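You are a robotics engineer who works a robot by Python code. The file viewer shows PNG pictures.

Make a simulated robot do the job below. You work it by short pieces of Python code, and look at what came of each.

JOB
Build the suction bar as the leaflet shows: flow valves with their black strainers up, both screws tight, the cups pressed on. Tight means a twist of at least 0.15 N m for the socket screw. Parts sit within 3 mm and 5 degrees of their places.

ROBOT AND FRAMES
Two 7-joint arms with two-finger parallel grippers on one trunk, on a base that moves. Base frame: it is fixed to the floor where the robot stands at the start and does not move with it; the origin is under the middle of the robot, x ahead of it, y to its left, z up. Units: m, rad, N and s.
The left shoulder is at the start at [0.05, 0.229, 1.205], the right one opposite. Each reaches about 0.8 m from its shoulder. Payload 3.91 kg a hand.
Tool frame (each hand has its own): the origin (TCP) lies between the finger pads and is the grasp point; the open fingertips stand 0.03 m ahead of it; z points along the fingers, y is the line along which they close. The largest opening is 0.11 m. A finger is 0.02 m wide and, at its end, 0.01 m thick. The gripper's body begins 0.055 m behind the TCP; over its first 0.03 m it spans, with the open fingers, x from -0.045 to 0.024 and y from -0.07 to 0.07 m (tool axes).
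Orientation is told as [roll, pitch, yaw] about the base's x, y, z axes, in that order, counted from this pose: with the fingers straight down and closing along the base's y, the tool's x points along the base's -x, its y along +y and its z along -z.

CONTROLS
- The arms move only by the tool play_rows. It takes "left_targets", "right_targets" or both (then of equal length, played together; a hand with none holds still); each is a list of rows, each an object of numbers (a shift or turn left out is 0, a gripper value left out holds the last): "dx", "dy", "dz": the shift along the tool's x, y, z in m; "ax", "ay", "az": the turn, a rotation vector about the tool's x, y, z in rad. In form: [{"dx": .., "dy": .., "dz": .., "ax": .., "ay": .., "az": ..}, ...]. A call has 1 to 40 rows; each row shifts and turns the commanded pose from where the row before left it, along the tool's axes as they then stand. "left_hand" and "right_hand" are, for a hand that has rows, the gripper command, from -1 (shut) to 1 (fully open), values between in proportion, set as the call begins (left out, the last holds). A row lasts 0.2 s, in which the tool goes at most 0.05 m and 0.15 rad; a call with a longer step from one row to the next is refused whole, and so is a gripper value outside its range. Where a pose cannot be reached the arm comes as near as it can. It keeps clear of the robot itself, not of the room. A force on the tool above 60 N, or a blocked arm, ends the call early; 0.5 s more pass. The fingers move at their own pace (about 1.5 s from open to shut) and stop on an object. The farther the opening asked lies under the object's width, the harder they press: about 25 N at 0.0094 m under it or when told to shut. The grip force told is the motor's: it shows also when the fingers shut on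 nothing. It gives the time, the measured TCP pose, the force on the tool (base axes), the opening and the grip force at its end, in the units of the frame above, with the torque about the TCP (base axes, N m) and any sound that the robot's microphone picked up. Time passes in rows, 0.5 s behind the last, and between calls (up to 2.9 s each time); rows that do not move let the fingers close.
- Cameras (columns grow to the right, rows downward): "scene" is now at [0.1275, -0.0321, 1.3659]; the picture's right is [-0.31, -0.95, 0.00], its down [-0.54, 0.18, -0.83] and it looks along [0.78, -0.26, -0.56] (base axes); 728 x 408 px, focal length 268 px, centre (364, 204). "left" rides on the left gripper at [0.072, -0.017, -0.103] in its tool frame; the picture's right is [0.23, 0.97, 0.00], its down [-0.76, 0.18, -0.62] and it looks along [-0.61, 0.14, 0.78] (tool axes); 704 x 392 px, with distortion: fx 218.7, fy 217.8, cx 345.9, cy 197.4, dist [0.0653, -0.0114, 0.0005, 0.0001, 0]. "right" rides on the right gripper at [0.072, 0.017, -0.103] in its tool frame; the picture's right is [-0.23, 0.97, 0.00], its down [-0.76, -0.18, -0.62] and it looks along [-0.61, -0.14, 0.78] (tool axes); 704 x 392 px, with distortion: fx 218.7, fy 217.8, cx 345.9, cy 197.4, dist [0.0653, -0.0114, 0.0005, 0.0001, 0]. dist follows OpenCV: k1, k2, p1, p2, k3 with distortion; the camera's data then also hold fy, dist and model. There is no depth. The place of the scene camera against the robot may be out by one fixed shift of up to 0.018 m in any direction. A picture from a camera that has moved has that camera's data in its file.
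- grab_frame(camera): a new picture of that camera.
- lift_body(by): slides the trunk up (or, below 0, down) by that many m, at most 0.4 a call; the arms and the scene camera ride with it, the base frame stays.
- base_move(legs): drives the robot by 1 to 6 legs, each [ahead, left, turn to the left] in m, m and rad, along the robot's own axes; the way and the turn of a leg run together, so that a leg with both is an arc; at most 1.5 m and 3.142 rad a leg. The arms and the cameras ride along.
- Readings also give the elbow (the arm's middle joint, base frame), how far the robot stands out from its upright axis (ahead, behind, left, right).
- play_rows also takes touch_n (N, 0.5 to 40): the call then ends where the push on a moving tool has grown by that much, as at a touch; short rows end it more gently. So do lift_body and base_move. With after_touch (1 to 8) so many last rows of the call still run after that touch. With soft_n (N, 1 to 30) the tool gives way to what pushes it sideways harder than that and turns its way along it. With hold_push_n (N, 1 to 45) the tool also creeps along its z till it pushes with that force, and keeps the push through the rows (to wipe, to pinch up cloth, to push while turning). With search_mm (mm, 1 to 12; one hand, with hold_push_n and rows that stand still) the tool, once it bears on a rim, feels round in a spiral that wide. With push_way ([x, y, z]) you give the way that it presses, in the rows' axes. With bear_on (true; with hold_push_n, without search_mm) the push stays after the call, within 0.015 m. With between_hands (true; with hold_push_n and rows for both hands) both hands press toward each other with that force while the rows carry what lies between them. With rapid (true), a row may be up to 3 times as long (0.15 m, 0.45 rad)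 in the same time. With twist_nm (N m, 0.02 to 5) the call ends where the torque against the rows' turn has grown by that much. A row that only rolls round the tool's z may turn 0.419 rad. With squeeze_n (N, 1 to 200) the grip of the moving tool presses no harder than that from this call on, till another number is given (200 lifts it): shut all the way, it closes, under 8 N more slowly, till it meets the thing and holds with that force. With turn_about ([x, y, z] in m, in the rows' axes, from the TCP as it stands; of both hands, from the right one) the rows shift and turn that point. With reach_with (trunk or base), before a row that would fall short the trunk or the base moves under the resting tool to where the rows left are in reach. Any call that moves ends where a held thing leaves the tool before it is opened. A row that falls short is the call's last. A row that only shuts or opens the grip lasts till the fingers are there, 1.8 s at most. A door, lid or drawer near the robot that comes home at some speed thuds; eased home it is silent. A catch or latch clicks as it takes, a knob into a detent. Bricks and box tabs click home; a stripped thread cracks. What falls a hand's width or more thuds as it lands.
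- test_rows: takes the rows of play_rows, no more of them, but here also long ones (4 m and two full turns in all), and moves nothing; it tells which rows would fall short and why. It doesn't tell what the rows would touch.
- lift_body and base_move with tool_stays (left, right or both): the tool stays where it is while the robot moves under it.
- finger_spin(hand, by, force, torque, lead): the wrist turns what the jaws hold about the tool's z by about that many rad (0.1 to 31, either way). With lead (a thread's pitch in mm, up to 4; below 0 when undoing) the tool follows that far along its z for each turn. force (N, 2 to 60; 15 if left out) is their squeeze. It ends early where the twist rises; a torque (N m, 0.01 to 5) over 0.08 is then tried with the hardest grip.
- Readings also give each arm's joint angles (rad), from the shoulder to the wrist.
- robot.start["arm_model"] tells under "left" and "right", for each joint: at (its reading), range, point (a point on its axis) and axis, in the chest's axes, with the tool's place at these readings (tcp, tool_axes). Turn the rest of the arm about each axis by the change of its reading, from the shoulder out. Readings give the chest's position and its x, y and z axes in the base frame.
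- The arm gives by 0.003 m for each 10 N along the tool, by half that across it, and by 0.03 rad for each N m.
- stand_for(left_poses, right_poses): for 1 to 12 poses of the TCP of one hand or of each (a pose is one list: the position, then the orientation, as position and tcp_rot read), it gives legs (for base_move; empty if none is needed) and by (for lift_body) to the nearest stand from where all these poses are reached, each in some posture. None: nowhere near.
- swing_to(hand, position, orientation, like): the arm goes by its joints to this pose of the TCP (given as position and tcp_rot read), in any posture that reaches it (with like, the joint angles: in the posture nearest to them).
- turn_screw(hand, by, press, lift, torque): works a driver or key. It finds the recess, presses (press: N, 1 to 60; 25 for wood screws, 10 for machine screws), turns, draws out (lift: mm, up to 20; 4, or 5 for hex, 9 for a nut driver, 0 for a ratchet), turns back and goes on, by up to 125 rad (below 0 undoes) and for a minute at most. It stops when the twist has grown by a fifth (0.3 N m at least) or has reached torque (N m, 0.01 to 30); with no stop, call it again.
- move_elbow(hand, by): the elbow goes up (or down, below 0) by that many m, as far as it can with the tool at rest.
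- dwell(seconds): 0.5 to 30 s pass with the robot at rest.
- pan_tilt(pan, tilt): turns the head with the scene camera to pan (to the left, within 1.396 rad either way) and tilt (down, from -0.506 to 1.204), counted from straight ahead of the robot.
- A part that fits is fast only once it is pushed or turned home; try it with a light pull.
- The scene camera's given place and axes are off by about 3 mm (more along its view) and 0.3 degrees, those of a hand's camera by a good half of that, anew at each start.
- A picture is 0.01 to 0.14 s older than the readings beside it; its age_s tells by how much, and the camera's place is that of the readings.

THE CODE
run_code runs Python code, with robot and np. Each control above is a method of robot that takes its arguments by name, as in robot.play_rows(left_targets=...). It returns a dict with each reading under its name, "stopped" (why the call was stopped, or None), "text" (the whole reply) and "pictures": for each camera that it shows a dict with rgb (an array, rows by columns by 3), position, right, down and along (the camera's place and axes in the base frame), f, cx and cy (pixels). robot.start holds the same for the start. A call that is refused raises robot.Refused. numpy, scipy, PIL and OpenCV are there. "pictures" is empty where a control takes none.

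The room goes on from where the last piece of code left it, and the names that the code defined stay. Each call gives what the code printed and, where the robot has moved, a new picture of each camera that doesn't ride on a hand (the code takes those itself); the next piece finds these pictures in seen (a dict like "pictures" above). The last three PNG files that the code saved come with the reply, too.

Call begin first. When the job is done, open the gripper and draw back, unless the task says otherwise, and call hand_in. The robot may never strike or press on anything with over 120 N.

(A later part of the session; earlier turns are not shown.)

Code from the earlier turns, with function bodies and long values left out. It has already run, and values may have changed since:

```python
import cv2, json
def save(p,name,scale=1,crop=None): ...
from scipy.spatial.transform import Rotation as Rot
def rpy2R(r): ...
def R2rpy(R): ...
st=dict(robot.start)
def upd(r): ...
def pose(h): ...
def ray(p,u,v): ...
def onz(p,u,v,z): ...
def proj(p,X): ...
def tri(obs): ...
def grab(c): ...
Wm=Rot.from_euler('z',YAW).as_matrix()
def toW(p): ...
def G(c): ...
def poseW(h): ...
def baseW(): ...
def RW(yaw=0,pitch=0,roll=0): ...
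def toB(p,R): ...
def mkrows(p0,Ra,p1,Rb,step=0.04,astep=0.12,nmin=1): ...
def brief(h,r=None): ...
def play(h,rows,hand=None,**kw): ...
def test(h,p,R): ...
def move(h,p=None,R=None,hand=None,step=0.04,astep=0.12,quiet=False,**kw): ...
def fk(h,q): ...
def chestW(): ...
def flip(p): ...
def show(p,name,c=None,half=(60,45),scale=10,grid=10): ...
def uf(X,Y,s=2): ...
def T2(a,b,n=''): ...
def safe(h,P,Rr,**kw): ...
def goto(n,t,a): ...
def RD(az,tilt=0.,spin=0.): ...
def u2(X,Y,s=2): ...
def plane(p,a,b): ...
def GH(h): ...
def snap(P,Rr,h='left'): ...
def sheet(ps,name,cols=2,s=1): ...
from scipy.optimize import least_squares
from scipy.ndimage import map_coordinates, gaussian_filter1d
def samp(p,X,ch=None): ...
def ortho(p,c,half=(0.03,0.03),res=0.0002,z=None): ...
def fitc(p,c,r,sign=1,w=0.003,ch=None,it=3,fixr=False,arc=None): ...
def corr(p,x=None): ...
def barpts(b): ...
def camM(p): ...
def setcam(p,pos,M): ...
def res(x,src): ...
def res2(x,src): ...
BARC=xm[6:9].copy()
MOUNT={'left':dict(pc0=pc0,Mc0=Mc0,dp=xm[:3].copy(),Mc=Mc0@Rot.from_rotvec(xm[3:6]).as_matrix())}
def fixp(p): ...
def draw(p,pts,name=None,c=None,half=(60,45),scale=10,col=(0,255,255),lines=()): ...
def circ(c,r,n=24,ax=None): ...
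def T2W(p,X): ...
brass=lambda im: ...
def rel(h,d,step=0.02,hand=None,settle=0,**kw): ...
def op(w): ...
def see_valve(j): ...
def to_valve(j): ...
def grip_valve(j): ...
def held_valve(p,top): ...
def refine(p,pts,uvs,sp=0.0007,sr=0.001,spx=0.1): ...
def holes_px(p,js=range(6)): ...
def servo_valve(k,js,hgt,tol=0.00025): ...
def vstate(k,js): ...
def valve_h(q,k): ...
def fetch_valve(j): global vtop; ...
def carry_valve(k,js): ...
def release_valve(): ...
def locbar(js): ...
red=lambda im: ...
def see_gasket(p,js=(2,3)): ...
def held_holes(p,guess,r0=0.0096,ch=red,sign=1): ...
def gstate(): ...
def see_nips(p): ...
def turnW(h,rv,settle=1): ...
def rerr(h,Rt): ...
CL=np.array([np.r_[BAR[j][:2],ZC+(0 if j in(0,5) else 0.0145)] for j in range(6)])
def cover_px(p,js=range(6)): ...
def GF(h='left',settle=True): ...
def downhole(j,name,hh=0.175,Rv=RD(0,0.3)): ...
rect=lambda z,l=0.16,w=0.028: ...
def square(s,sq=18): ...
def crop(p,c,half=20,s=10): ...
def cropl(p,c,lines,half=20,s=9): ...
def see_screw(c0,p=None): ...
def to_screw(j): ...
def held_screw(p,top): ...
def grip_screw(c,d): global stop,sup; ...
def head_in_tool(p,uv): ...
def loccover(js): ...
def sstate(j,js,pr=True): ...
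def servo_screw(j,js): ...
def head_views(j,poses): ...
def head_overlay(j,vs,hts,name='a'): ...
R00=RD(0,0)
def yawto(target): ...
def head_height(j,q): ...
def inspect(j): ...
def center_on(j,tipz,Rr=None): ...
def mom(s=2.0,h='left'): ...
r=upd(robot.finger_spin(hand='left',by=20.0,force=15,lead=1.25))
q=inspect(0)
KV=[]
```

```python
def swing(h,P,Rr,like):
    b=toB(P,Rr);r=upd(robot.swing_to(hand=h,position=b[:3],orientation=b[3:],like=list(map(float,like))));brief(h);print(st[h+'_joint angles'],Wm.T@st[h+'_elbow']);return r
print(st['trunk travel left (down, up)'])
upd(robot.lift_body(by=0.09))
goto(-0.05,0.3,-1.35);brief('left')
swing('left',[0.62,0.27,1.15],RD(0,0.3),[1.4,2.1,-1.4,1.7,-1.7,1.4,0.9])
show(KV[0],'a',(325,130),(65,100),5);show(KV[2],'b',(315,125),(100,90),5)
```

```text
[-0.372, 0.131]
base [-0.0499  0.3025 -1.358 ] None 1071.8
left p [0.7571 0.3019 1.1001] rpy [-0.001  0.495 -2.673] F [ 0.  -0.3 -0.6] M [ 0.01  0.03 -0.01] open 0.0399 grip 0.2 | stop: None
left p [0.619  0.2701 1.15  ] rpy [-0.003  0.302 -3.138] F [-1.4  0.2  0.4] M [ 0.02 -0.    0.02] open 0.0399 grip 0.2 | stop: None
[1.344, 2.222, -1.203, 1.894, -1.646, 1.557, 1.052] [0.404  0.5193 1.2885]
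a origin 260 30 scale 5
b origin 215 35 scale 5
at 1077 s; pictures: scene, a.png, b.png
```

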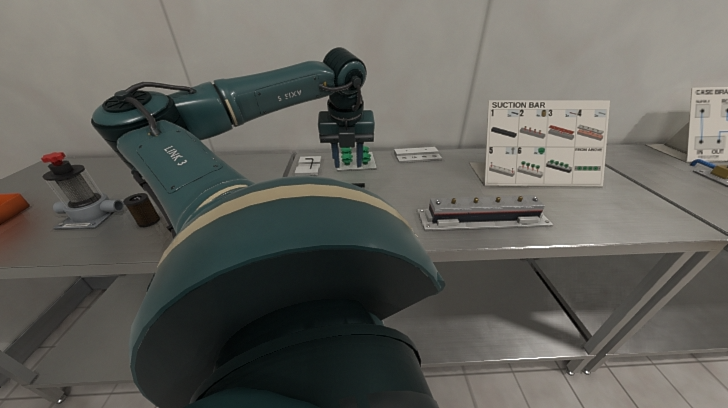

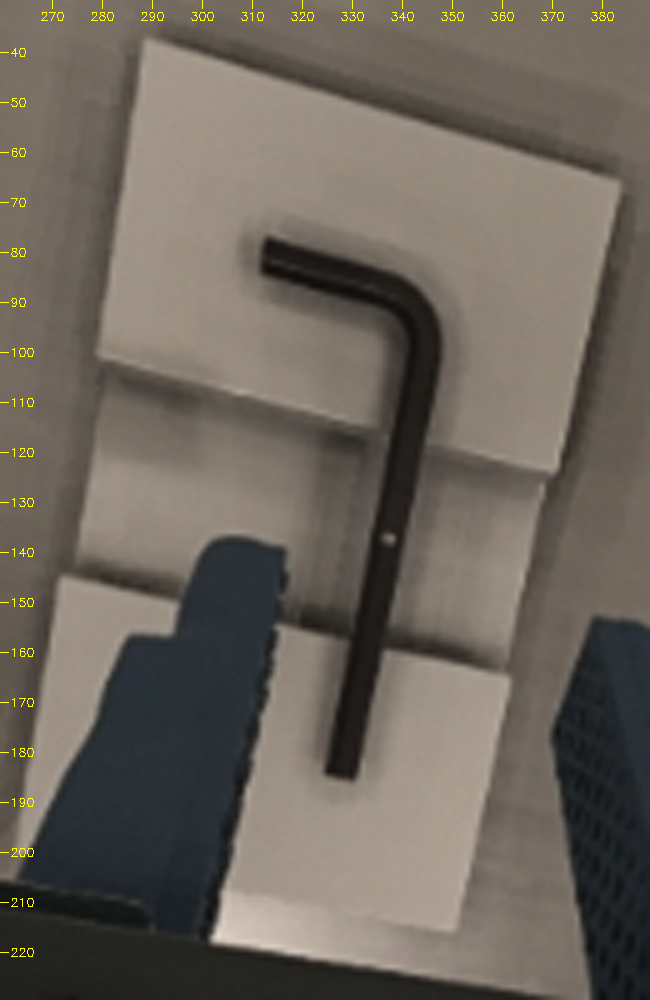

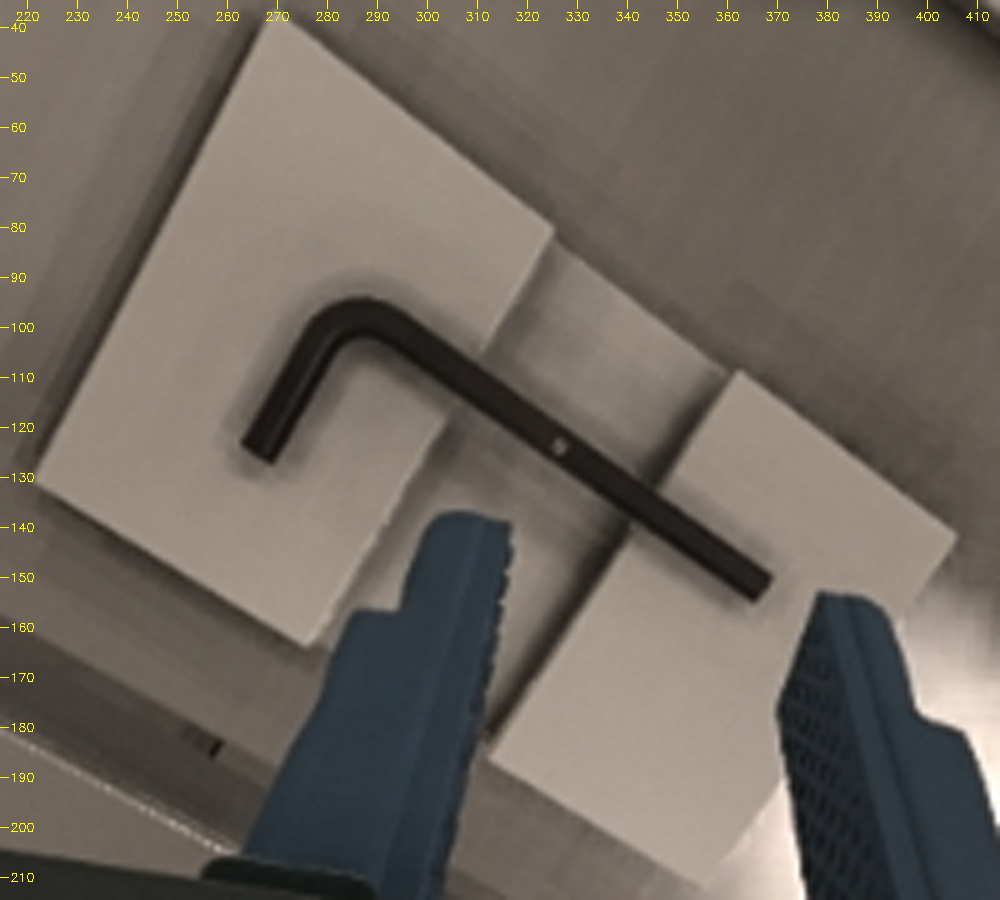

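```python
K={}
for n,a,b in(('tip',(327.7,185),(367,152.3)),('mark',(337.2,137),(326.3,123.5)),('short',(312.3,80.5),(266,125.8)),('gapfarR',(371,124),(325.3,80.3)),('gapnearR',(361.8,165),(362.3,108.3)),('gapfarL',(279,101),(276,164)),('gapnearL',(272,144.5),(312.3,186.5)),('floorR',(368.7,126.5),(325.5,83))):
    X,e=tri([(KV[0],*a),(KV[2],*b)]);K[n]=X;print(n,X,e)
save(np.hstack([ortho(KV[i],[1.07,0.435,0.9155],(0.07,0.035),0.00015) for i in(0,1,2)]),'a')
```

```text
tip [1.022  0.4251 0.9219] [0.0001, 0.0001]
mark [1.0682 0.4248 0.9254] [0.0003, 0.0003]
short [1.1105 0.4555 0.9261] [0.0001, 0.0001]
gapfarR [1.0872 0.3955 0.9231] [0.0001, 0.0001]
gapnearR [1.0478 0.3951 0.9185] [0.0003, 0.0003]
gapfarL [1.0887 0.4822 0.9187] [0.0002, 0.0002]
gapnearL [1.0489 0.4813 0.9254] [0.0002, 0.0002]
floorR [1.0873 0.395  0.9102] [0.0, 0.0]
at 1077 s; pictures: a.png
```

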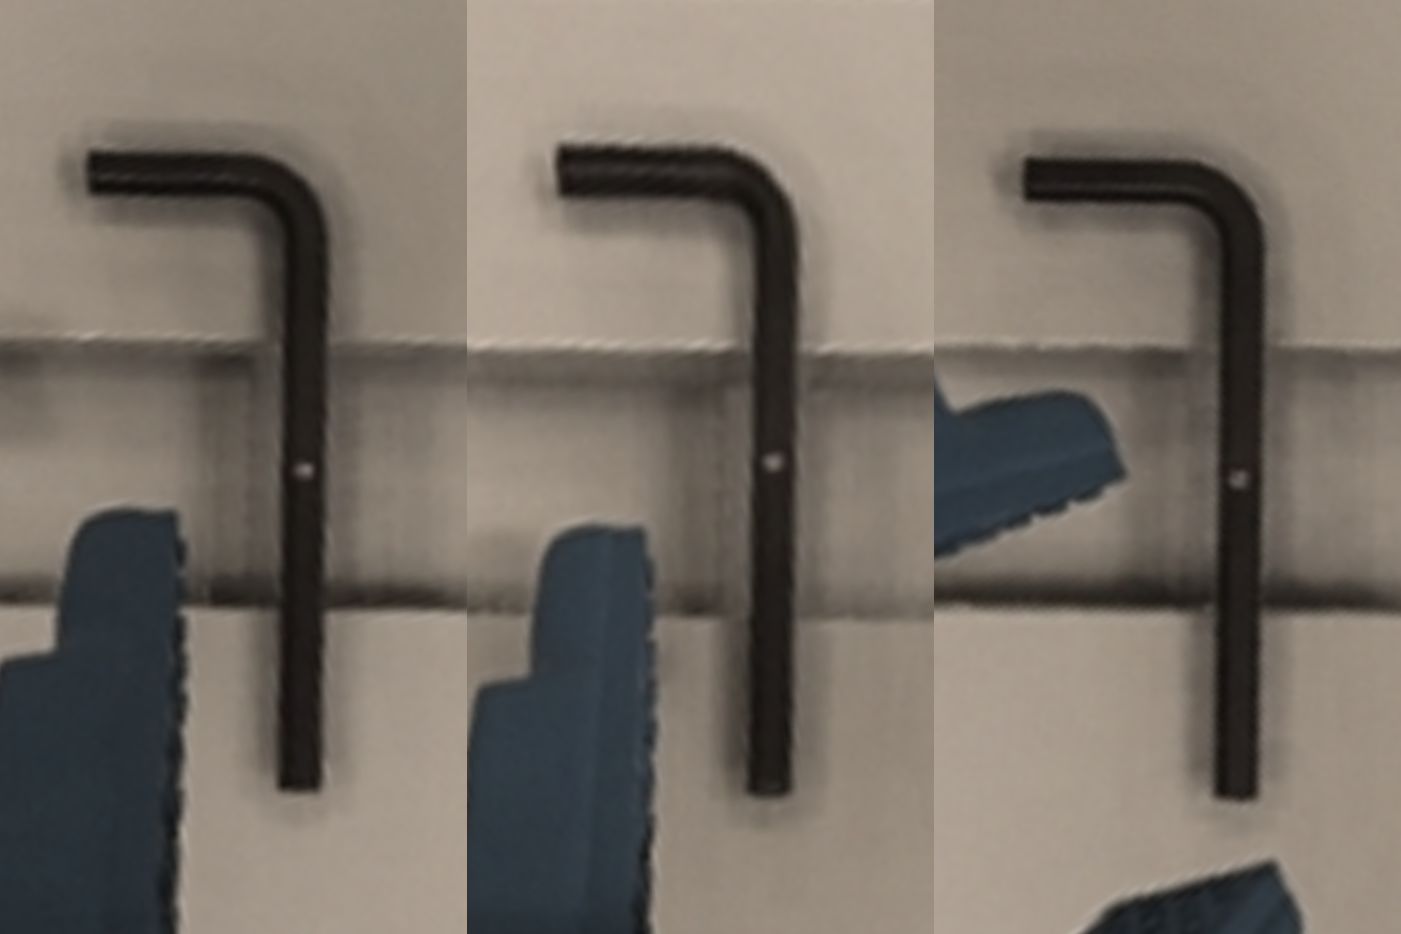

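```python
print(tri([(KV[0],337.2,137),(KV[2],326.3,123.5),(KV[1],*proj(KV[1],[1.07+0.07-462*0.00015,0.435+0.035-(773-467)*0.00015,0.9155])[0])]))
upd(robot.lift_body(by=-0.05))
safe('left',[0.62,0.30,1.06],RD(0,0.3),hand=op(0.03))
goto(0.22,0.44,-1.35);goto(0.243,0.44,-1.35)
RK=RD(-0.008,0.3);KG=np.array([1.064,0.4245,0.918]);GKt=np.array([0,0,0.021])
safe('left',KG-RK@GKt+[0,0,0.06],RK);print(st['left_joint angles'])
safe('left',KG-RK@GKt+[0,0,0.022],RK)
p=GF();save(ortho(p,[1.07,0.435,0.918],(0.07,0.035),0.00015),'a');print(p['T'][0])
def darkline(p,a,b,ns=12,w=0.007):
    "centre of a dark rod near the segment a-b (level), as points"
    a=np.array(a);b=np.array(b);d=(b-a)/np.linalg.norm(b-a);nrm=np.cross([0,0,1],d);nrm/=np.linalg.norm(nrm);out=[]
    ss=np.linspace(-w,w,141)
    for f in np.linspace(0,1,ns):
        c=a+(b-a)*f;g=np.gradient(gaussian_filter1d(samp(p,c+ss[:,None]*nrm),2));i,j=g.argmin(),g.argmax();out.append(np.r_[c+nrm*(ss[i]+ss[j])/2,ss[j]-ss[i]])
    return np.array(out)
print(darkline(p,[1.075,0.4245,0.918],[1.098,0.4245,0.918],4),darkline(p,[1.1137,0.438,0.918],[1.1137,0.452,0.918],3))
```

```text
(array([1.0687, 0.4244, 0.9193]), [0.0006, 0.0004, 0.0002])
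left p [0.62   0.3004 1.0608] rpy [-0.001  0.301  3.136] F [-0.3 -0.1 -0.1] M [ 0.01 -0.02  0.03] open 0.0297 grip 0.0 | stop: None
base [ 0.2165  0.4401 -1.353 ] None 1082.0
base [ 0.2442  0.4396 -1.356 ] None 1083.2
left p [1.0568 0.4256 0.9964] rpy [-0.001  0.298  3.14 ] F [ 0.4 -0.5 -0.6] M [ 0.01 -0.02  0.02] open 0.0297 grip 0.1 | stop: None
[1.354, 1.934, -1.518, 1.232, -1.641, 1.222, 0.689]
left p [1.0592 0.4255 0.9603] rpy [0.005 0.3   3.134] F [-0.6 -0.2  0. ] M [0.03 0.   0.01] open 0.0297 grip 0.2 | stop: None
[1.0585 0.4259 0.9604]
[[1.075  0.4244 0.918  0.0062]
 [1.0827 0.4242 0.918  0.0066]
 [1.0903 0.4243 0.918  0.0066]
 [1.098  0.424  0.918  0.0064]] [[1.1125 0.438  0.918  0.0065]
 [1.1126 0.445  0.918  0.0064]
 [1.1126 0.452  0.918  0.0067]]
at 1086 s; pictures: scene, a.png
```

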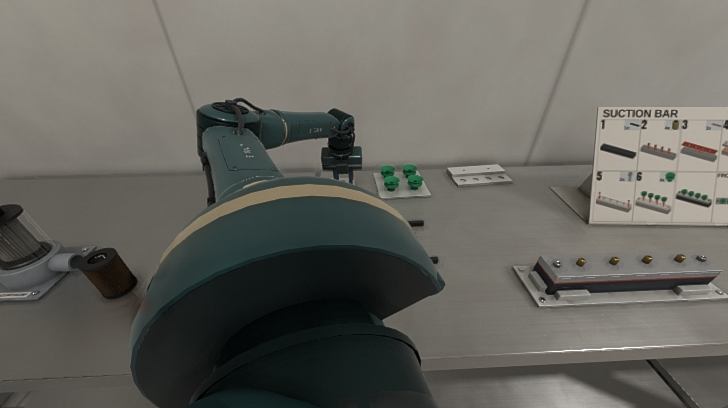

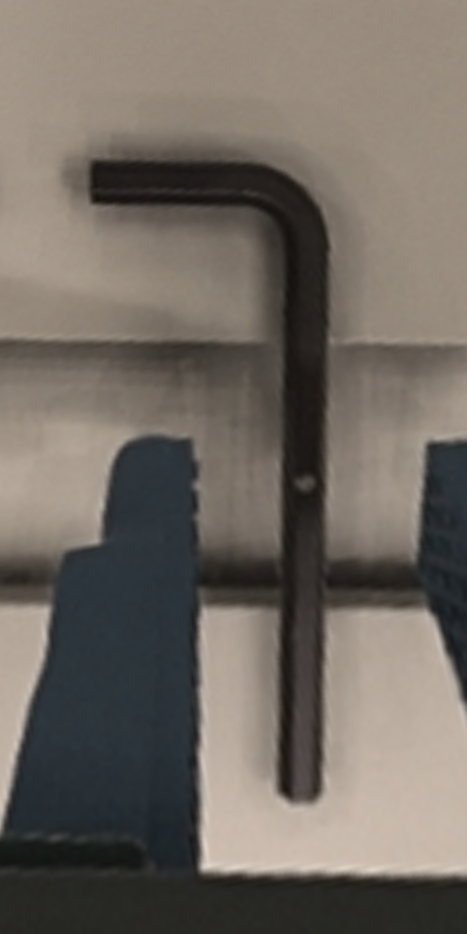

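```python
d=np.array([1.064,0.4245,0.917])-T2W(p,GKt)[0];print(d)
rel('left',[d[0],d[1],-0.008],step=0.004)
r=rel('left',[0,0,-0.022],step=0.0015,touch_n=3);brief('left')
p=GF();print('corner',T2W(p,[-0.01,0,0.03])[0])
rel('left',[0,0,0.0015])
play('left',[{}]*8,hand=-1,squeeze_n=20);brief('left')
pk0=GF();KEY_PICK=(pk0['T'][0].copy(),pk0['T'][1].copy());print(KEY_PICK)
for k in range(3):
    rel('left',[0,0,0.003],settle=2);print(st['left_opening'])
rel('left',[0,0,0.025],step=0.002);brief('left');pk1=GF()
sheet([cv2.resize(q['rgb'][0:240,280:420],None,fx=4,fy=4,interpolation=cv2.INTER_CUBIC) for q in(pk0,pk1)],'a',2)
```

```text
[-0.0007 -0.0012 -0.0233]
left p [1.0588 0.4225 0.9346] rpy [0.006 0.3   3.13 ] F [-0.7 -0.3  1.4] M [0.02 0.02 0.01] open 0.0297 grip 0.2 | stop: stopped in row 15 (left hand): the force on the tool changed by as much as was asked; the commanded pose now lies on the row's line, as far along as the tool got
corner [1.0583 0.4223 0.9035]
left p [1.0578 0.4226 0.9364] rpy [0.008 0.301 3.132] F [-0.   0.9  0.3] M [ 0.03 -0.01 -0.02] open 0.0062 grip 19.3 | stop: None
(array([1.0592, 0.4224, 0.9369]), array([[ 0.955 , -0.0118,  0.2964],
       [-0.0092, -0.9999, -0.0103],
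       [ 0.2964,  0.0071, -0.955 ]]))
0.0062
0.0062
0.0062
left p [1.0589 0.4235 0.9714] rpy [0.008 0.301 3.132] F [-0.  -0.5  0. ] M [-0.01 -0.    0.01] open 0.0062 grip 19.5 | stop: None
at 1100 s; pictures: scene, a.png
```

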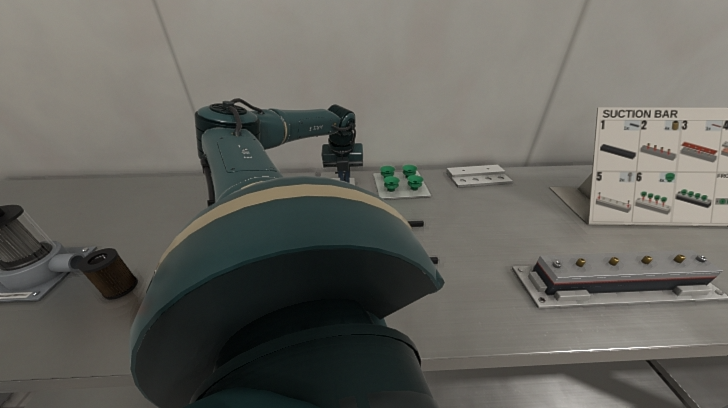

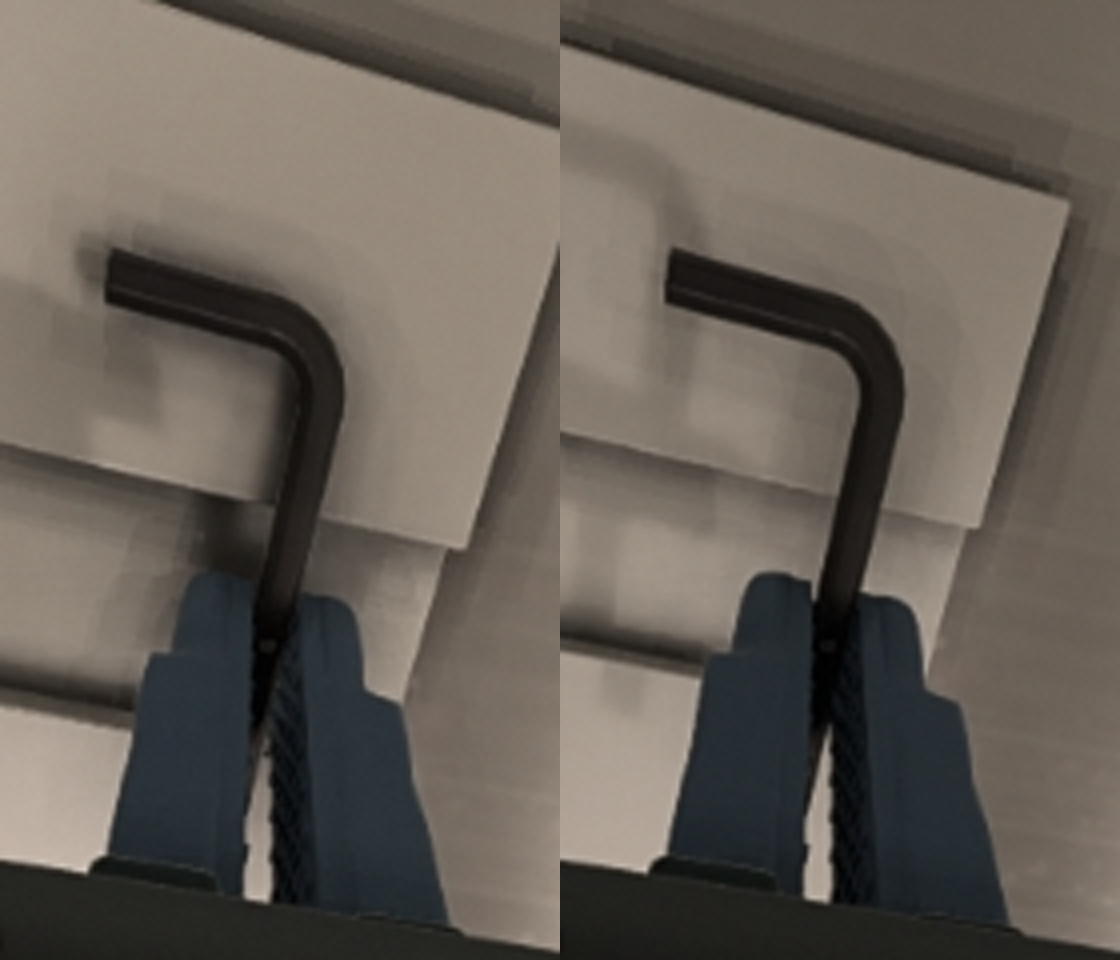

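```python
t,Rt=KEY_PICK
A_=darkline(pk0,[1.079,0.4228,0.917],[1.098,0.4228,0.917],5);B_=darkline(pk0,[1.113,0.436,0.917],[1.113,0.450,0.917],4);print(A_,B_)
kd=A_[-1,:3]-A_[0,:3];kd/=np.linalg.norm(kd);print(kd)
corner=A_[:,:3].mean(0)+kd*(B_[:,0].mean()-A_[:,0].mean())
KL=dict(corner=Rt.T@(corner-t),a=Rt.T@kd,s=Rt.T@np.cross([0,0,1],kd));print(KL)
safe('left',[0.85,0.40,1.02],RD(-0.2,0.3),step=0.012)
goto(0.10,0.25,-1.35)
safe('left',[0.66,0.30,1.03],RD(-0.6,0.3),step=0.012,astep=0.06)
r=upd(robot.base_move(legs=[[0,0,1.35]],tool_stays='left'));print(r['stopped'],baseW());brief('left');brief('right');print(st['left_joint angles'],st['right_joint angles'])
upd(robot.pan_tilt(pan=0.0,tilt=0.65))
```

```text
[[1.079  0.4191 0.917  0.0009]
 [1.0837 0.4218 0.917  0.0063]
 [1.0885 0.4217 0.917  0.0065]
 [1.0933 0.4214 0.917  0.0063]
 [1.098  0.4229 0.917  0.0096]] [[1.1135 0.436  0.917  0.0066]
 [1.1137 0.4407 0.917  0.0065]
 [1.1137 0.4453 0.917  0.0066]
 [1.1138 0.45   0.917  0.0066]]
[0.9801 0.1986 0.    ]
{'corner': array([ 0.0456, -0.0047,  0.035 ]), 'a': array([ 0.9342, -0.2101,  0.2884]), 's': array([-0.1986, -0.9776, -0.0689])}
left p [0.8495 0.4006 1.018 ] rpy [-0.003  0.297  2.943] F [ 0.1 -0.2  0.5] M [ 0.01 -0.01 -0.02] open 0.0062 grip 19.1 | stop: None
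base [ 0.1037  0.2518 -1.358 ] None 1106.0
NOT MOVED: left hand would fall short: row 3, 4 (row 3: joint 2 at its end (1 is at the shoulder); short by 0.02 m and 0.087 rad; another posture of the arm reaches the last pose; with reach_with the robot looks for a place from which the rows are in reach)
Traceback (most recent call last):
  File "code111", line 9, in <module>
    safe('left',[0.66,0.30,1.03],RD(-0.6,0.3),step=0.012,astep=0.06)
    ~~~~^^^^^^^^^^^^^^^^^^^^^^^^^^^^^^^^^^^^^^^^^^^^^^^^^^^^^^^^^^^^
  File "code21", line 5, in safe
    print('NOT MOVED:',t); raise RuntimeError('short')
                           ^^^^^^^^^^^^^^^^^^^^^^^^^^^
RuntimeError: short
at 1106 s; pictures: scene
```

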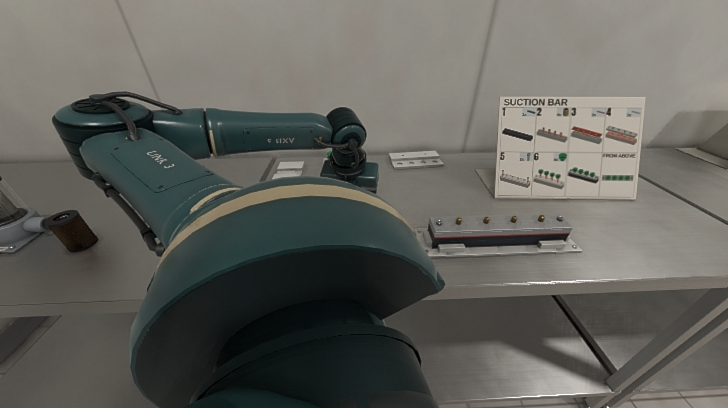

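```python
t,Rt=KEY_PICK
a_l=np.cross(Rt.T@[0,0,1.],[0,1.,0]);a_l/=np.linalg.norm(a_l);a_l*=np.sign(a_l[0])
g_=np.linalg.solve(np.array([Rt[0],Rt[2],[0,1,0]]),[1.1137-t[0],0.917-t[2],0])
KL=dict(corner=g_,a=a_l,s=np.cross(Rt.T@[0,0,1.],a_l));print(KL,t+Rt@g_)
brief('left')
safe('left',[0.68,0.22,1.04],RD(-0.6,0.3),step=0.012,astep=0.06)
r=upd(robot.base_move(legs=[[0,0,1.35]],tool_stays='left'));print(r['stopped'],baseW());brief('left');brief('right');print(st['left_joint angles'],st['right_joint angles'])
upd(robot.pan_tilt(pan=0.0,tilt=0.65))
```

```text
{'corner': array([0.0462, 0.    , 0.0352]), 'a': array([ 0.955 , -0.    ,  0.2965]), 's': array([ 0.0021, -1.    , -0.0068])} [1.1137 0.4216 0.917 ]
left p [0.7075 0.2127 1.0191] rpy [0.    0.293 2.942] F [0.4 0.4 0. ] M [ 0.02 -0.    0.  ] open 0.0062 grip 18.8 | stop: None
left p [0.6783 0.2188 1.04  ] rpy [-0.001  0.302  2.541] F [-0.3 -0.6  0.6] M [-0.02 -0.01  0.01] open 0.0062 grip 19.0 | stop: None
None [0.1027 0.2507 0.006 ]
left p [0.6786 0.223  1.0407] rpy [-0.003  0.298  2.553] F [ 0.2 -0.2 -1.1] M [-0.01  0.02  0.01] open 0.0062 grip 18.9 | stop: None
right p [ 0.3743 -0.048   1.1069] rpy [-0.004  0.005 -0.498] F [ 0.1 -0.3 -1.1] M [-0.02 -0.03  0.02] open 0.11 grip 0.1 | stop: None
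[1.477, 0.11, -1.326, 1.162, -1.881, 1.477, 0.428] [1.115, 1.384, -0.635, 2.417, -1.241, 1.953, -1.58]
at 1121 s; pictures: scene
```

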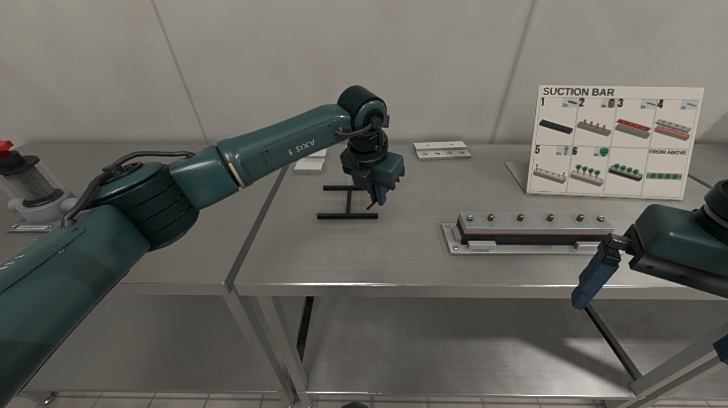

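```python
r=upd(robot.base_move(legs=[[0.08,-0.15,0]],tool_stays='left'));print(r['stopped'],baseW())
safe('left',[0.70,0.33,1.04],RD(-0.6,0.3),step=0.012)
safe('right',[0.62,-0.15,1.1],RD(1.2,0.0))
RCAL=[]
for P,Rr in(([0.68,-0.13,1.07],RD(1.57,0.1)),([0.68,-0.15,1.06],RD(1.57,0.5)),([0.68,-0.13,1.07],RD(0.7,0.1)),([0.68,-0.133,1.06],RD(0,0.0)),([0.66,-0.10,1.04],RD(0,0.3)),([0.64,-0.17,1.04],RD(0,0.5)),([0.67,-0.133,1.12],RD(0,0.1)),([0.68,-0.133,1.06],RD(-0.8,0.1)),([0.68,-0.133,1.07],RD(0.8,0.2)),([0.68,-0.133,1.06],RD(2.3,0.0)),([0.67,-0.133,1.06],RD(3.0,0.0))):
    try: safe('right',P,Rr,quiet=True)
    except RuntimeError: continue
    upd(robot.dwell(seconds=0.5));RCAL.append(GH('right'))
print(len(RCAL),st['right_joint angles']);sheet(RCAL,'a',3)
```

```text
None [0.182  0.1009 0.002 ]
left p [0.6994 0.3303 1.042 ] rpy [0.001 0.304 2.541] F [0.6 0.4 0.3] M [ 0.03 -0.01 -0.02] open 0.0062 grip 19.4 | stop: None
right p [ 0.6205 -0.1495  1.0995] rpy [-0.006  0.001 -1.948] F [-0.6  0.4  0.4] M [-0.01  0.02 -0.01] open 0.11 grip 0.0 | stop: None
11 [1.595, 0.822, -1.4, 1.665, -1.539, 1.759, -2.149]
at 1155 s; pictures: scene
```

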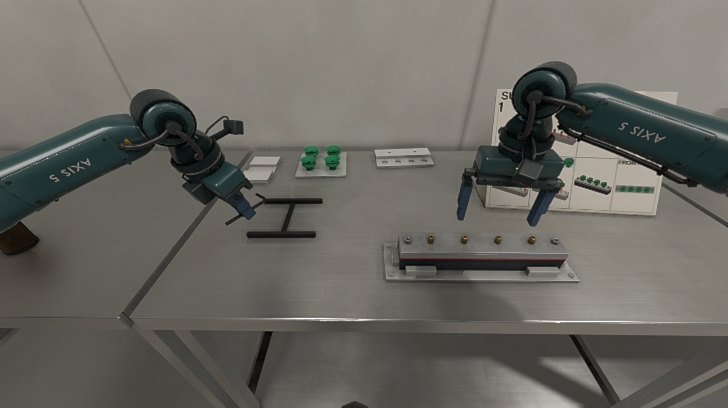

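```python
sheet(RCAL,'a',3,0.7)
def nip_px(p,w=0.0035):
    out={}
    for j in(1,2,3,4):
        uv=proj(p,CL[j])[0]
        if not(12<uv[0]<690 and 10<uv[1]<225): continue
        best=None
        for dx in(-0.002,0,0.002):
            for dy in(-0.002,0,0.002):
                c,r,e,s=fitc(p,CL[j]+[dx,dy,0],0.003,ch=brass,w=0.0018,it=3)
                if abs(r-0.003)<0.0006 and e<0.00015 and(best is None or s/(e+3e-5)>best[0]): best=(s/(e+3e-5),c)
        if best: out[j]=proj(p,best[1])[0]
    return out
ALLR=[(p,nip_px(p)) for p in RCAL];print([{j:((onz(p,*uv,CL[j][2])-CL[j])[:2]*1000).round(1).tolist() for j,uv in o.items()} for p,o in ALLR])
```

```text
code35:22: RuntimeWarning: divide by zero encountered in divide
  wt=np.clip(s/np.median(s),0,1)
code35:22: RuntimeWarning: invalid value encountered in divide
  wt=np.clip(s/np.median(s),0,1)
Traceback (most recent call last):
  File "code114", line 15, in <module>
    ALLR=[(p,nip_px(p)) for p in RCAL];print([{j:((onz(p,*uv,CL[j][2])-CL[j])[:2]*1000).round(1).tolist() for j,uv in o.items()} for p,o in ALLR])
             ~~~~~~^^^
  File "code114", line 11, in nip_px
    c,r,e,s=fitc(p,CL[j]+[dx,dy,0],0.003,ch=brass,w=0.0018,it=3)
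            ~~~~^^^^^^^^^^^^^^^^^^^^^^^^^^^^^^^^^^^^^^^^^^^^^^^^
  File "code35", line 24, in fitc
    o=least_squares(f,np.r_[c[:2],r],loss='cauchy',f_scale=0.0002);c[:2]=o.x[:2]
ValueError: Residuals are not finite in the initial point.
at 1155 s; pictures: a.png
```

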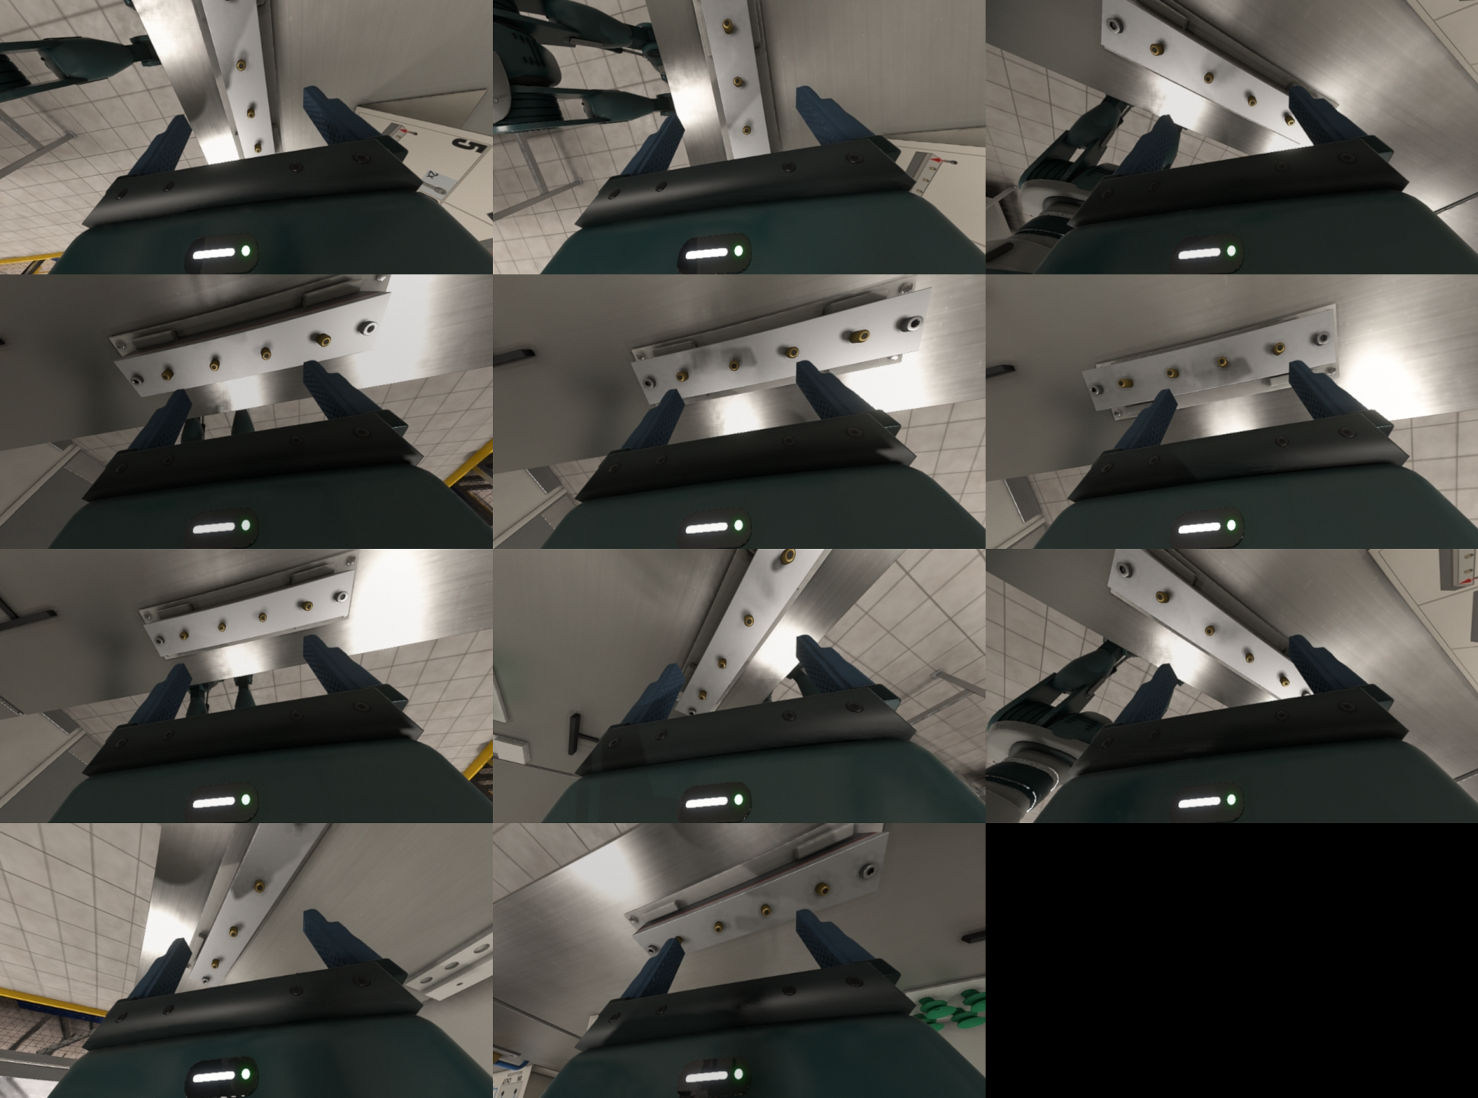

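```python
import warnings;warnings.filterwarnings('ignore')
_fitc=fitc
def fitc(p,c,r,*a,**k):
    try: return _fitc(p,c,r,*a,**k)
    except Exception: return np.array(c,float),0.,1.,0.
ALLR=[(p,nip_px(p)) for p in RCAL]
for p,o in ALLR: print({j:((onz(p,*uv,CL[j][2])-CL[j])[:2]*1000).round(1).tolist() for j,uv in o.items()})
Mr0=Rot.from_matrix([p['tool'][1].T@camM(p) for p,_ in ALLR]).mean().as_matrix()
pr0=np.mean([p['tool'][1].T@(p['position']-p['tool'][0]) for p,_ in ALLR],0);print(pr0)
def resr(x):
    P=CL+np.r_[x[6:8],0]+np.outer(CL[:,1]-BARC[1],[x[8],0,0]);out=[x[:3]/0.002,x[3:6]/0.002,x[6:8]/0.001,[x[8]/0.003]]
    for i,(p,ob) in enumerate(ALLR):
        e=x[9+6*i:15+6*i];t,Rt=p['tool'];t=0.4*t+0.6*(p['position']-Rt@pr0)
        q=setcam(p,t+Rt@(pr0+x[:3])+e[:3],Rot.from_rotvec(e[3:]).as_matrix()@Rt@Mr0@Rot.from_rotvec(x[3:6]).as_matrix())
        js=list(ob)
        if js: out.append((proj(q,P[js])-np.array([ob[j] for j in js])).ravel()/0.15)
        out+=[e[:3]/0.0005,e[3:]/0.001]
    return np.concatenate(out)
o=least_squares(resr,np.zeros(9+6*len(ALLR)),x_scale=0.001,loss='soft_l1',f_scale=2);print(o.cost,o.x[:9]*1000,o.x[9:].reshape(-1,6).std(0)*1000)
MOUNT['right']=dict(pc0=pr0,Mc0=Mr0,dp=o.x[:3].copy(),Mc=Mr0@Rot.from_rotvec(o.x[3:6]).as_matrix())
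play('right',[{}]*7,hand=-1);q=GF('right')
draw(q,[],'a',(345,180),(50,50),9,lines=[T2W(q,[[0.01,0,-0.02],[0.01,0,0.03]]),T2W(q,[[0.01,-0.01,0.0],[0.01,-0.01,0.03],[0.01,0.01,0.03],[0.01,0.01,0]])])
```

```text
{2: [-0.2, 2.8], 3: [-0.1, 1.9], 4: [-0.0, 0.6]}
{1: [0.2, 4.7], 2: [0.1, 3.2], 3: [0.1, 1.8]}
{1: [1.8, 1.2], 2: [1.8, 0.5], 3: [1.9, -0.3]}
{1: [2.6, 1.5], 2: [2.7, 0.5], 3: [2.8, -0.4], 4: [3.0, -1.3]}
{1: [2.5, 0.4], 2: [2.6, -1.0], 3: [2.6, -2.4], 4: [2.7, -4.0]}
{1: [2.9, 2.2], 2: [2.8, 0.8], 3: [2.9, -0.7], 4: [2.8, -2.2]}
{1: [3.1, -0.9], 2: [2.5, 0.7], 3: [3.3, -2.2], 4: [3.2, -2.8]}
{1: [2.4, -1.2], 2: [2.3, -2.4], 3: [2.1, -3.3], 4: [2.0, -4.1]}
{1: [2.3, 0.8], 2: [2.3, 0.2], 3: [2.3, -0.5]}
{2: [-2.8, 1.3], 3: [-2.7, 0.5], 4: [-2.6, -0.5]}
{1: [-2.6, 1.6], 2: [-2.8, 0.9], 3: [-2.6, 0.2]}
[ 0.0729  0.017  -0.1048]
46.910150596680324 [-3.8761 -0.3021  2.356   0.5232 -1.4683 -0.8771 -0.1094 -0.2845 -0.661 ] [0.19   0.2666 0.3064 0.3061 0.1455 0.9714]
a origin 295 130 scale 9
at 1158 s; pictures: scene, a.png
```

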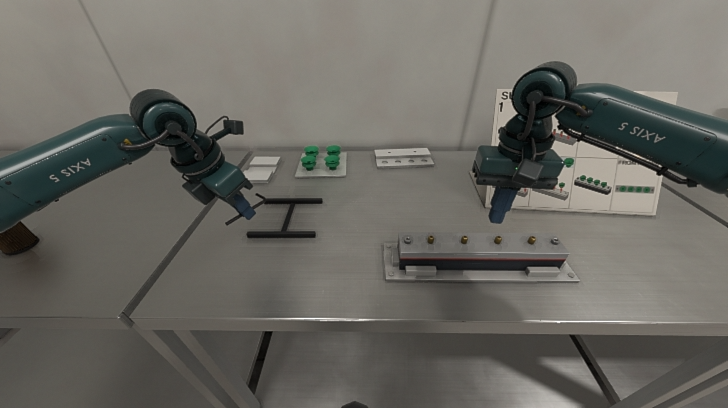

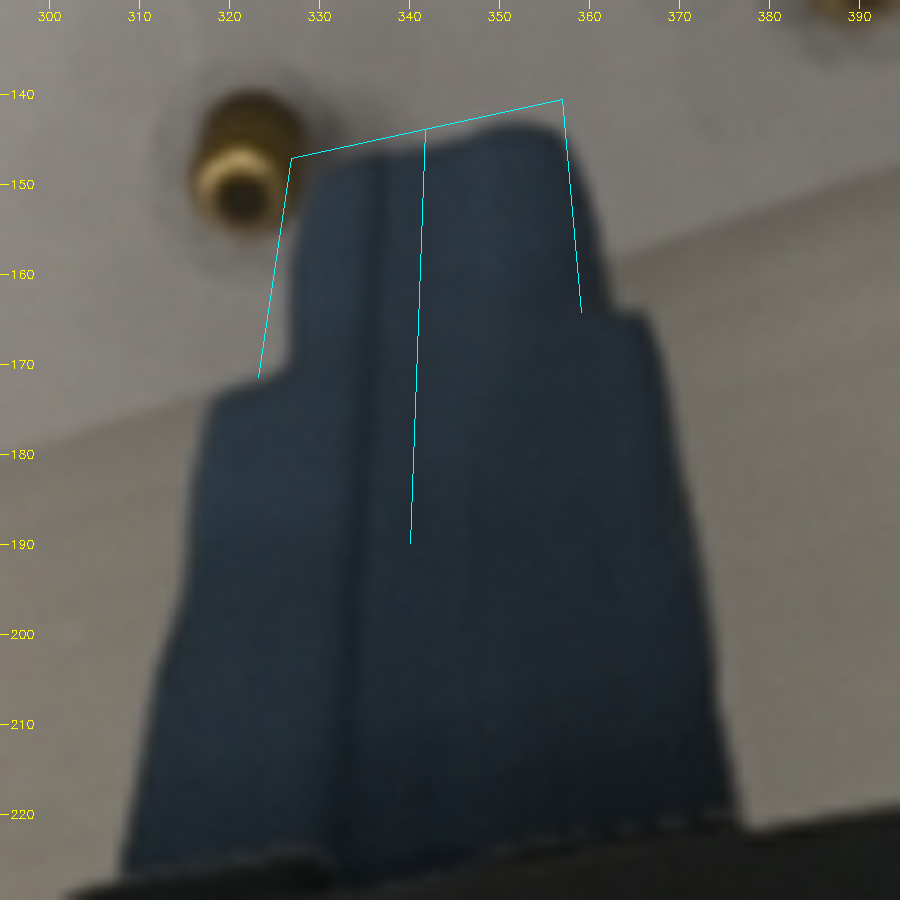

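```python
MOUNT['right']['dp'][1]-=0.0008
RHL=RD(-np.pi/2,0.93);HC=np.array([0.66,0.12,1.03])
safe('left',HC-RHL@KL['corner'],RHL,step=0.012,astep=0.06);print(st['left_joint angles'])
def right_target(zc=0.001):
    p=GF('left');t,Rt=p['T'];c=t+Rt@KL['corner'];z=-(Rt@KL['a']);x=-(Rt@KL['s']);x-=z*(x@z);x/=np.linalg.norm(x)
    return c-zc*z,np.stack([x,np.cross(z,x),z],1),p
PR,RR,pl=right_target();print(PR,RR)
safe('right',[0.66,-0.08,1.14],RD(2.2,0.3),hand=op(0.03))
print(test('right',PR-0.07*RR[:,2],RR))
```

```text
left p [0.658  0.1763 1.0144] rpy [0.005 0.928 1.575] F [-0.2 -0.8 -1. ] M [-0.02  0.02  0.02] open 0.0062 grip 19.5 | stop: None
[1.042, 0.756, -1.03, 1.71, -1.262, 1.103, -0.853]
[0.6591 0.1186 1.0303] [[-1.     -0.0078 -0.0062]
 [-0.0096  0.588   0.8088]
 [-0.0026  0.8088 -0.5881]]
right p [ 0.6588 -0.0809  1.1426] rpy [ 0.002  0.307 -0.942] F [0.1 0.1 0.3] M [ 0.06  0.03 -0.02] open 0.0304 grip 0.0 | stop: None
every row is in reach
at 1165 s; pictures: scene
```

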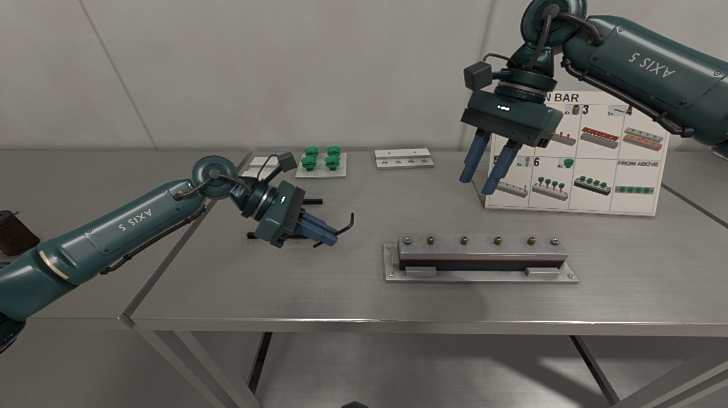

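```python
safe('right',PR-0.07*RR[:,2],RR);safe('right',PR-0.045*RR[:,2],RR);print(st['right_joint angles'])
def keylines(pl):
    t,Rt=pl['T'];c=t+Rt@KL['corner'];return [[c-0.0924*(Rt@KL['a']),c,c+0.032*(Rt@KL['s'])]]
pl=GF('left');pr=GF('right')
fing=lambda q,w:[T2W(q,[[0.01,s*w,0.0],[0.01,s*w,0.03],[-0.01,s*w,0.03],[-0.01,s*w,0]]) for s in(1,-1)]
draw(pr,[],'a',(345,150),(80,70),7,lines=keylines(pl));draw(pl,[],'b',(345,90),(100,90),5,lines=keylines(pl)+fing(pr,0.015))
```

```text
right p [0.6591 0.0603 1.0706] rpy [ 0.941 -0.011  0.015] F [-0.4 -0.   0. ] M [0.01 0.   0.03] open 0.0304 grip 0.1 | stop: None
right p [0.658  0.0826 1.0557] rpy [ 0.941 -0.001  0.006] F [-0.2  0.6 -0.6] M [-0.03  0.02 -0.02] open 0.0304 grip 0.0 | stop: None
[1.185, 0.646, -1.121, 1.712, -1.286, 1.045, -2.269]
a origin 265 80 scale 7
b origin 245 0 scale 5
at 1169 s; pictures: scene, a.png, b.png
```

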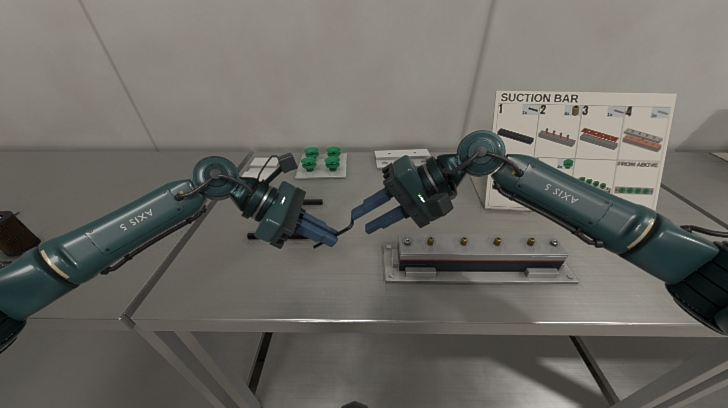

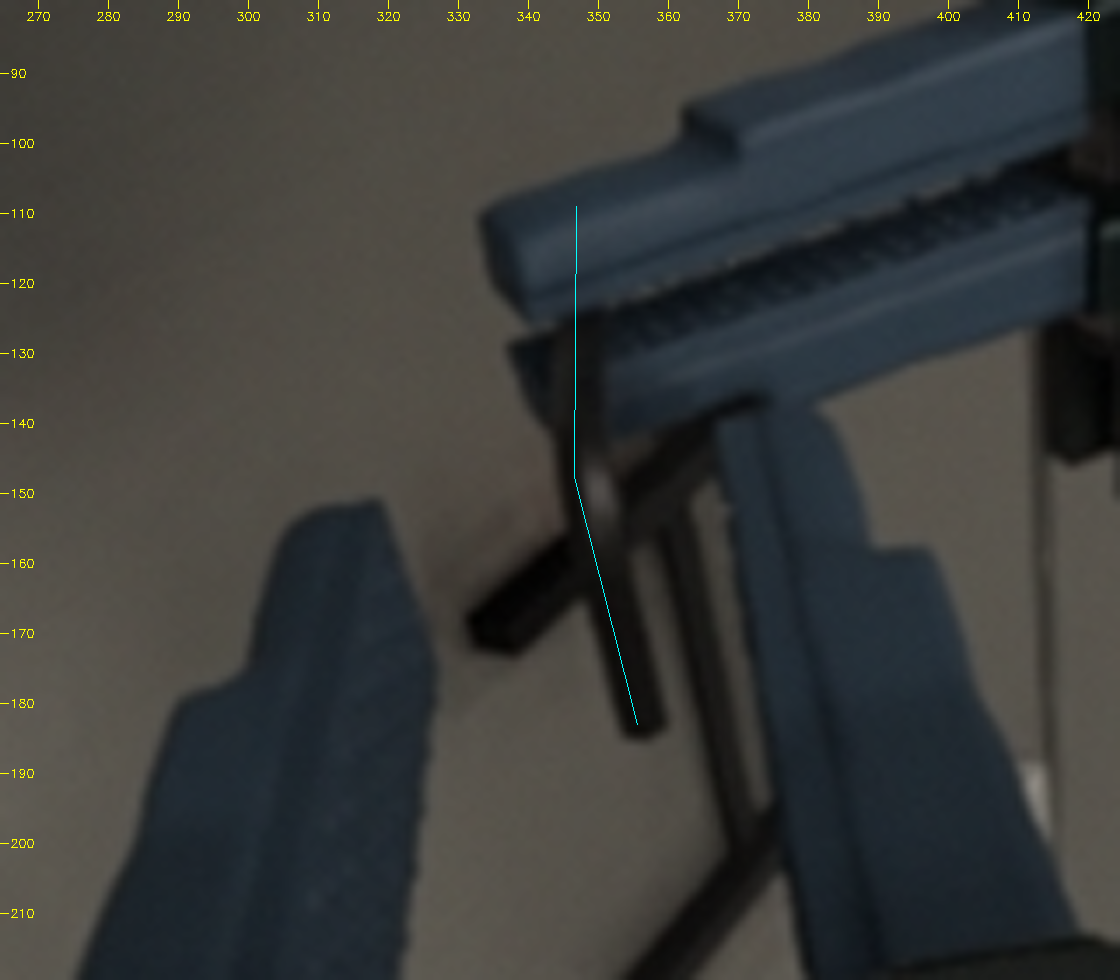

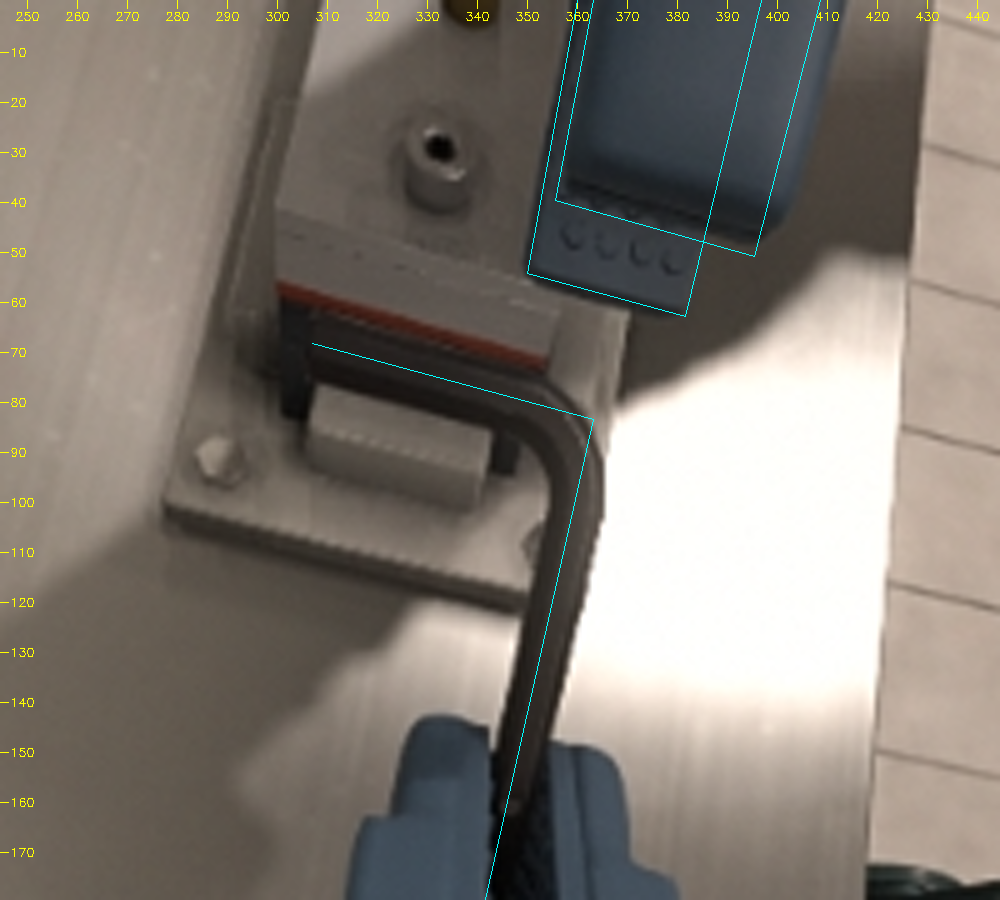

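```python
PR,RR,pl=right_target();pr=GF('right')
d=PR+RR@[0,0.0005,0]-pr['T'][0];print(RR.T@d*1000,rerr('right',RR))
rel('right',d,step=0.004,touch_n=3);brief('right')
pl=GF('left');pr=GF('right');t,Rt=pr['T'];print('key in right',((np.array(keylines(pl)[0])-t)@Rt*1000).round(1))
draw(pr,[],'a',(345,160),(80,80),6,lines=keylines(pl));draw(pl,[],'b',(345,90),(100,90),5,lines=keylines(pl)+fing(pr,0.015))
```

```text
[ 0.0484  0.5753 44.0598] [ 0.0038 -0.0047 -0.0055]
right p [0.6587 0.1198 1.0317] rpy [0.938 0.002 0.008] F [ 0.2 -0.   0.6] M [ 0.02 -0.02 -0.01] open 0.0304 grip 0.1 | stop: None
key in right [[ -0.9  -1.9  93.3]
 [ -0.2  -2.    0.9]
 [-32.2  -2.    0.6]]
a origin 265 80 scale 6
b origin 245 0 scale 5
at 1174 s; pictures: scene, a.png, b.png
```

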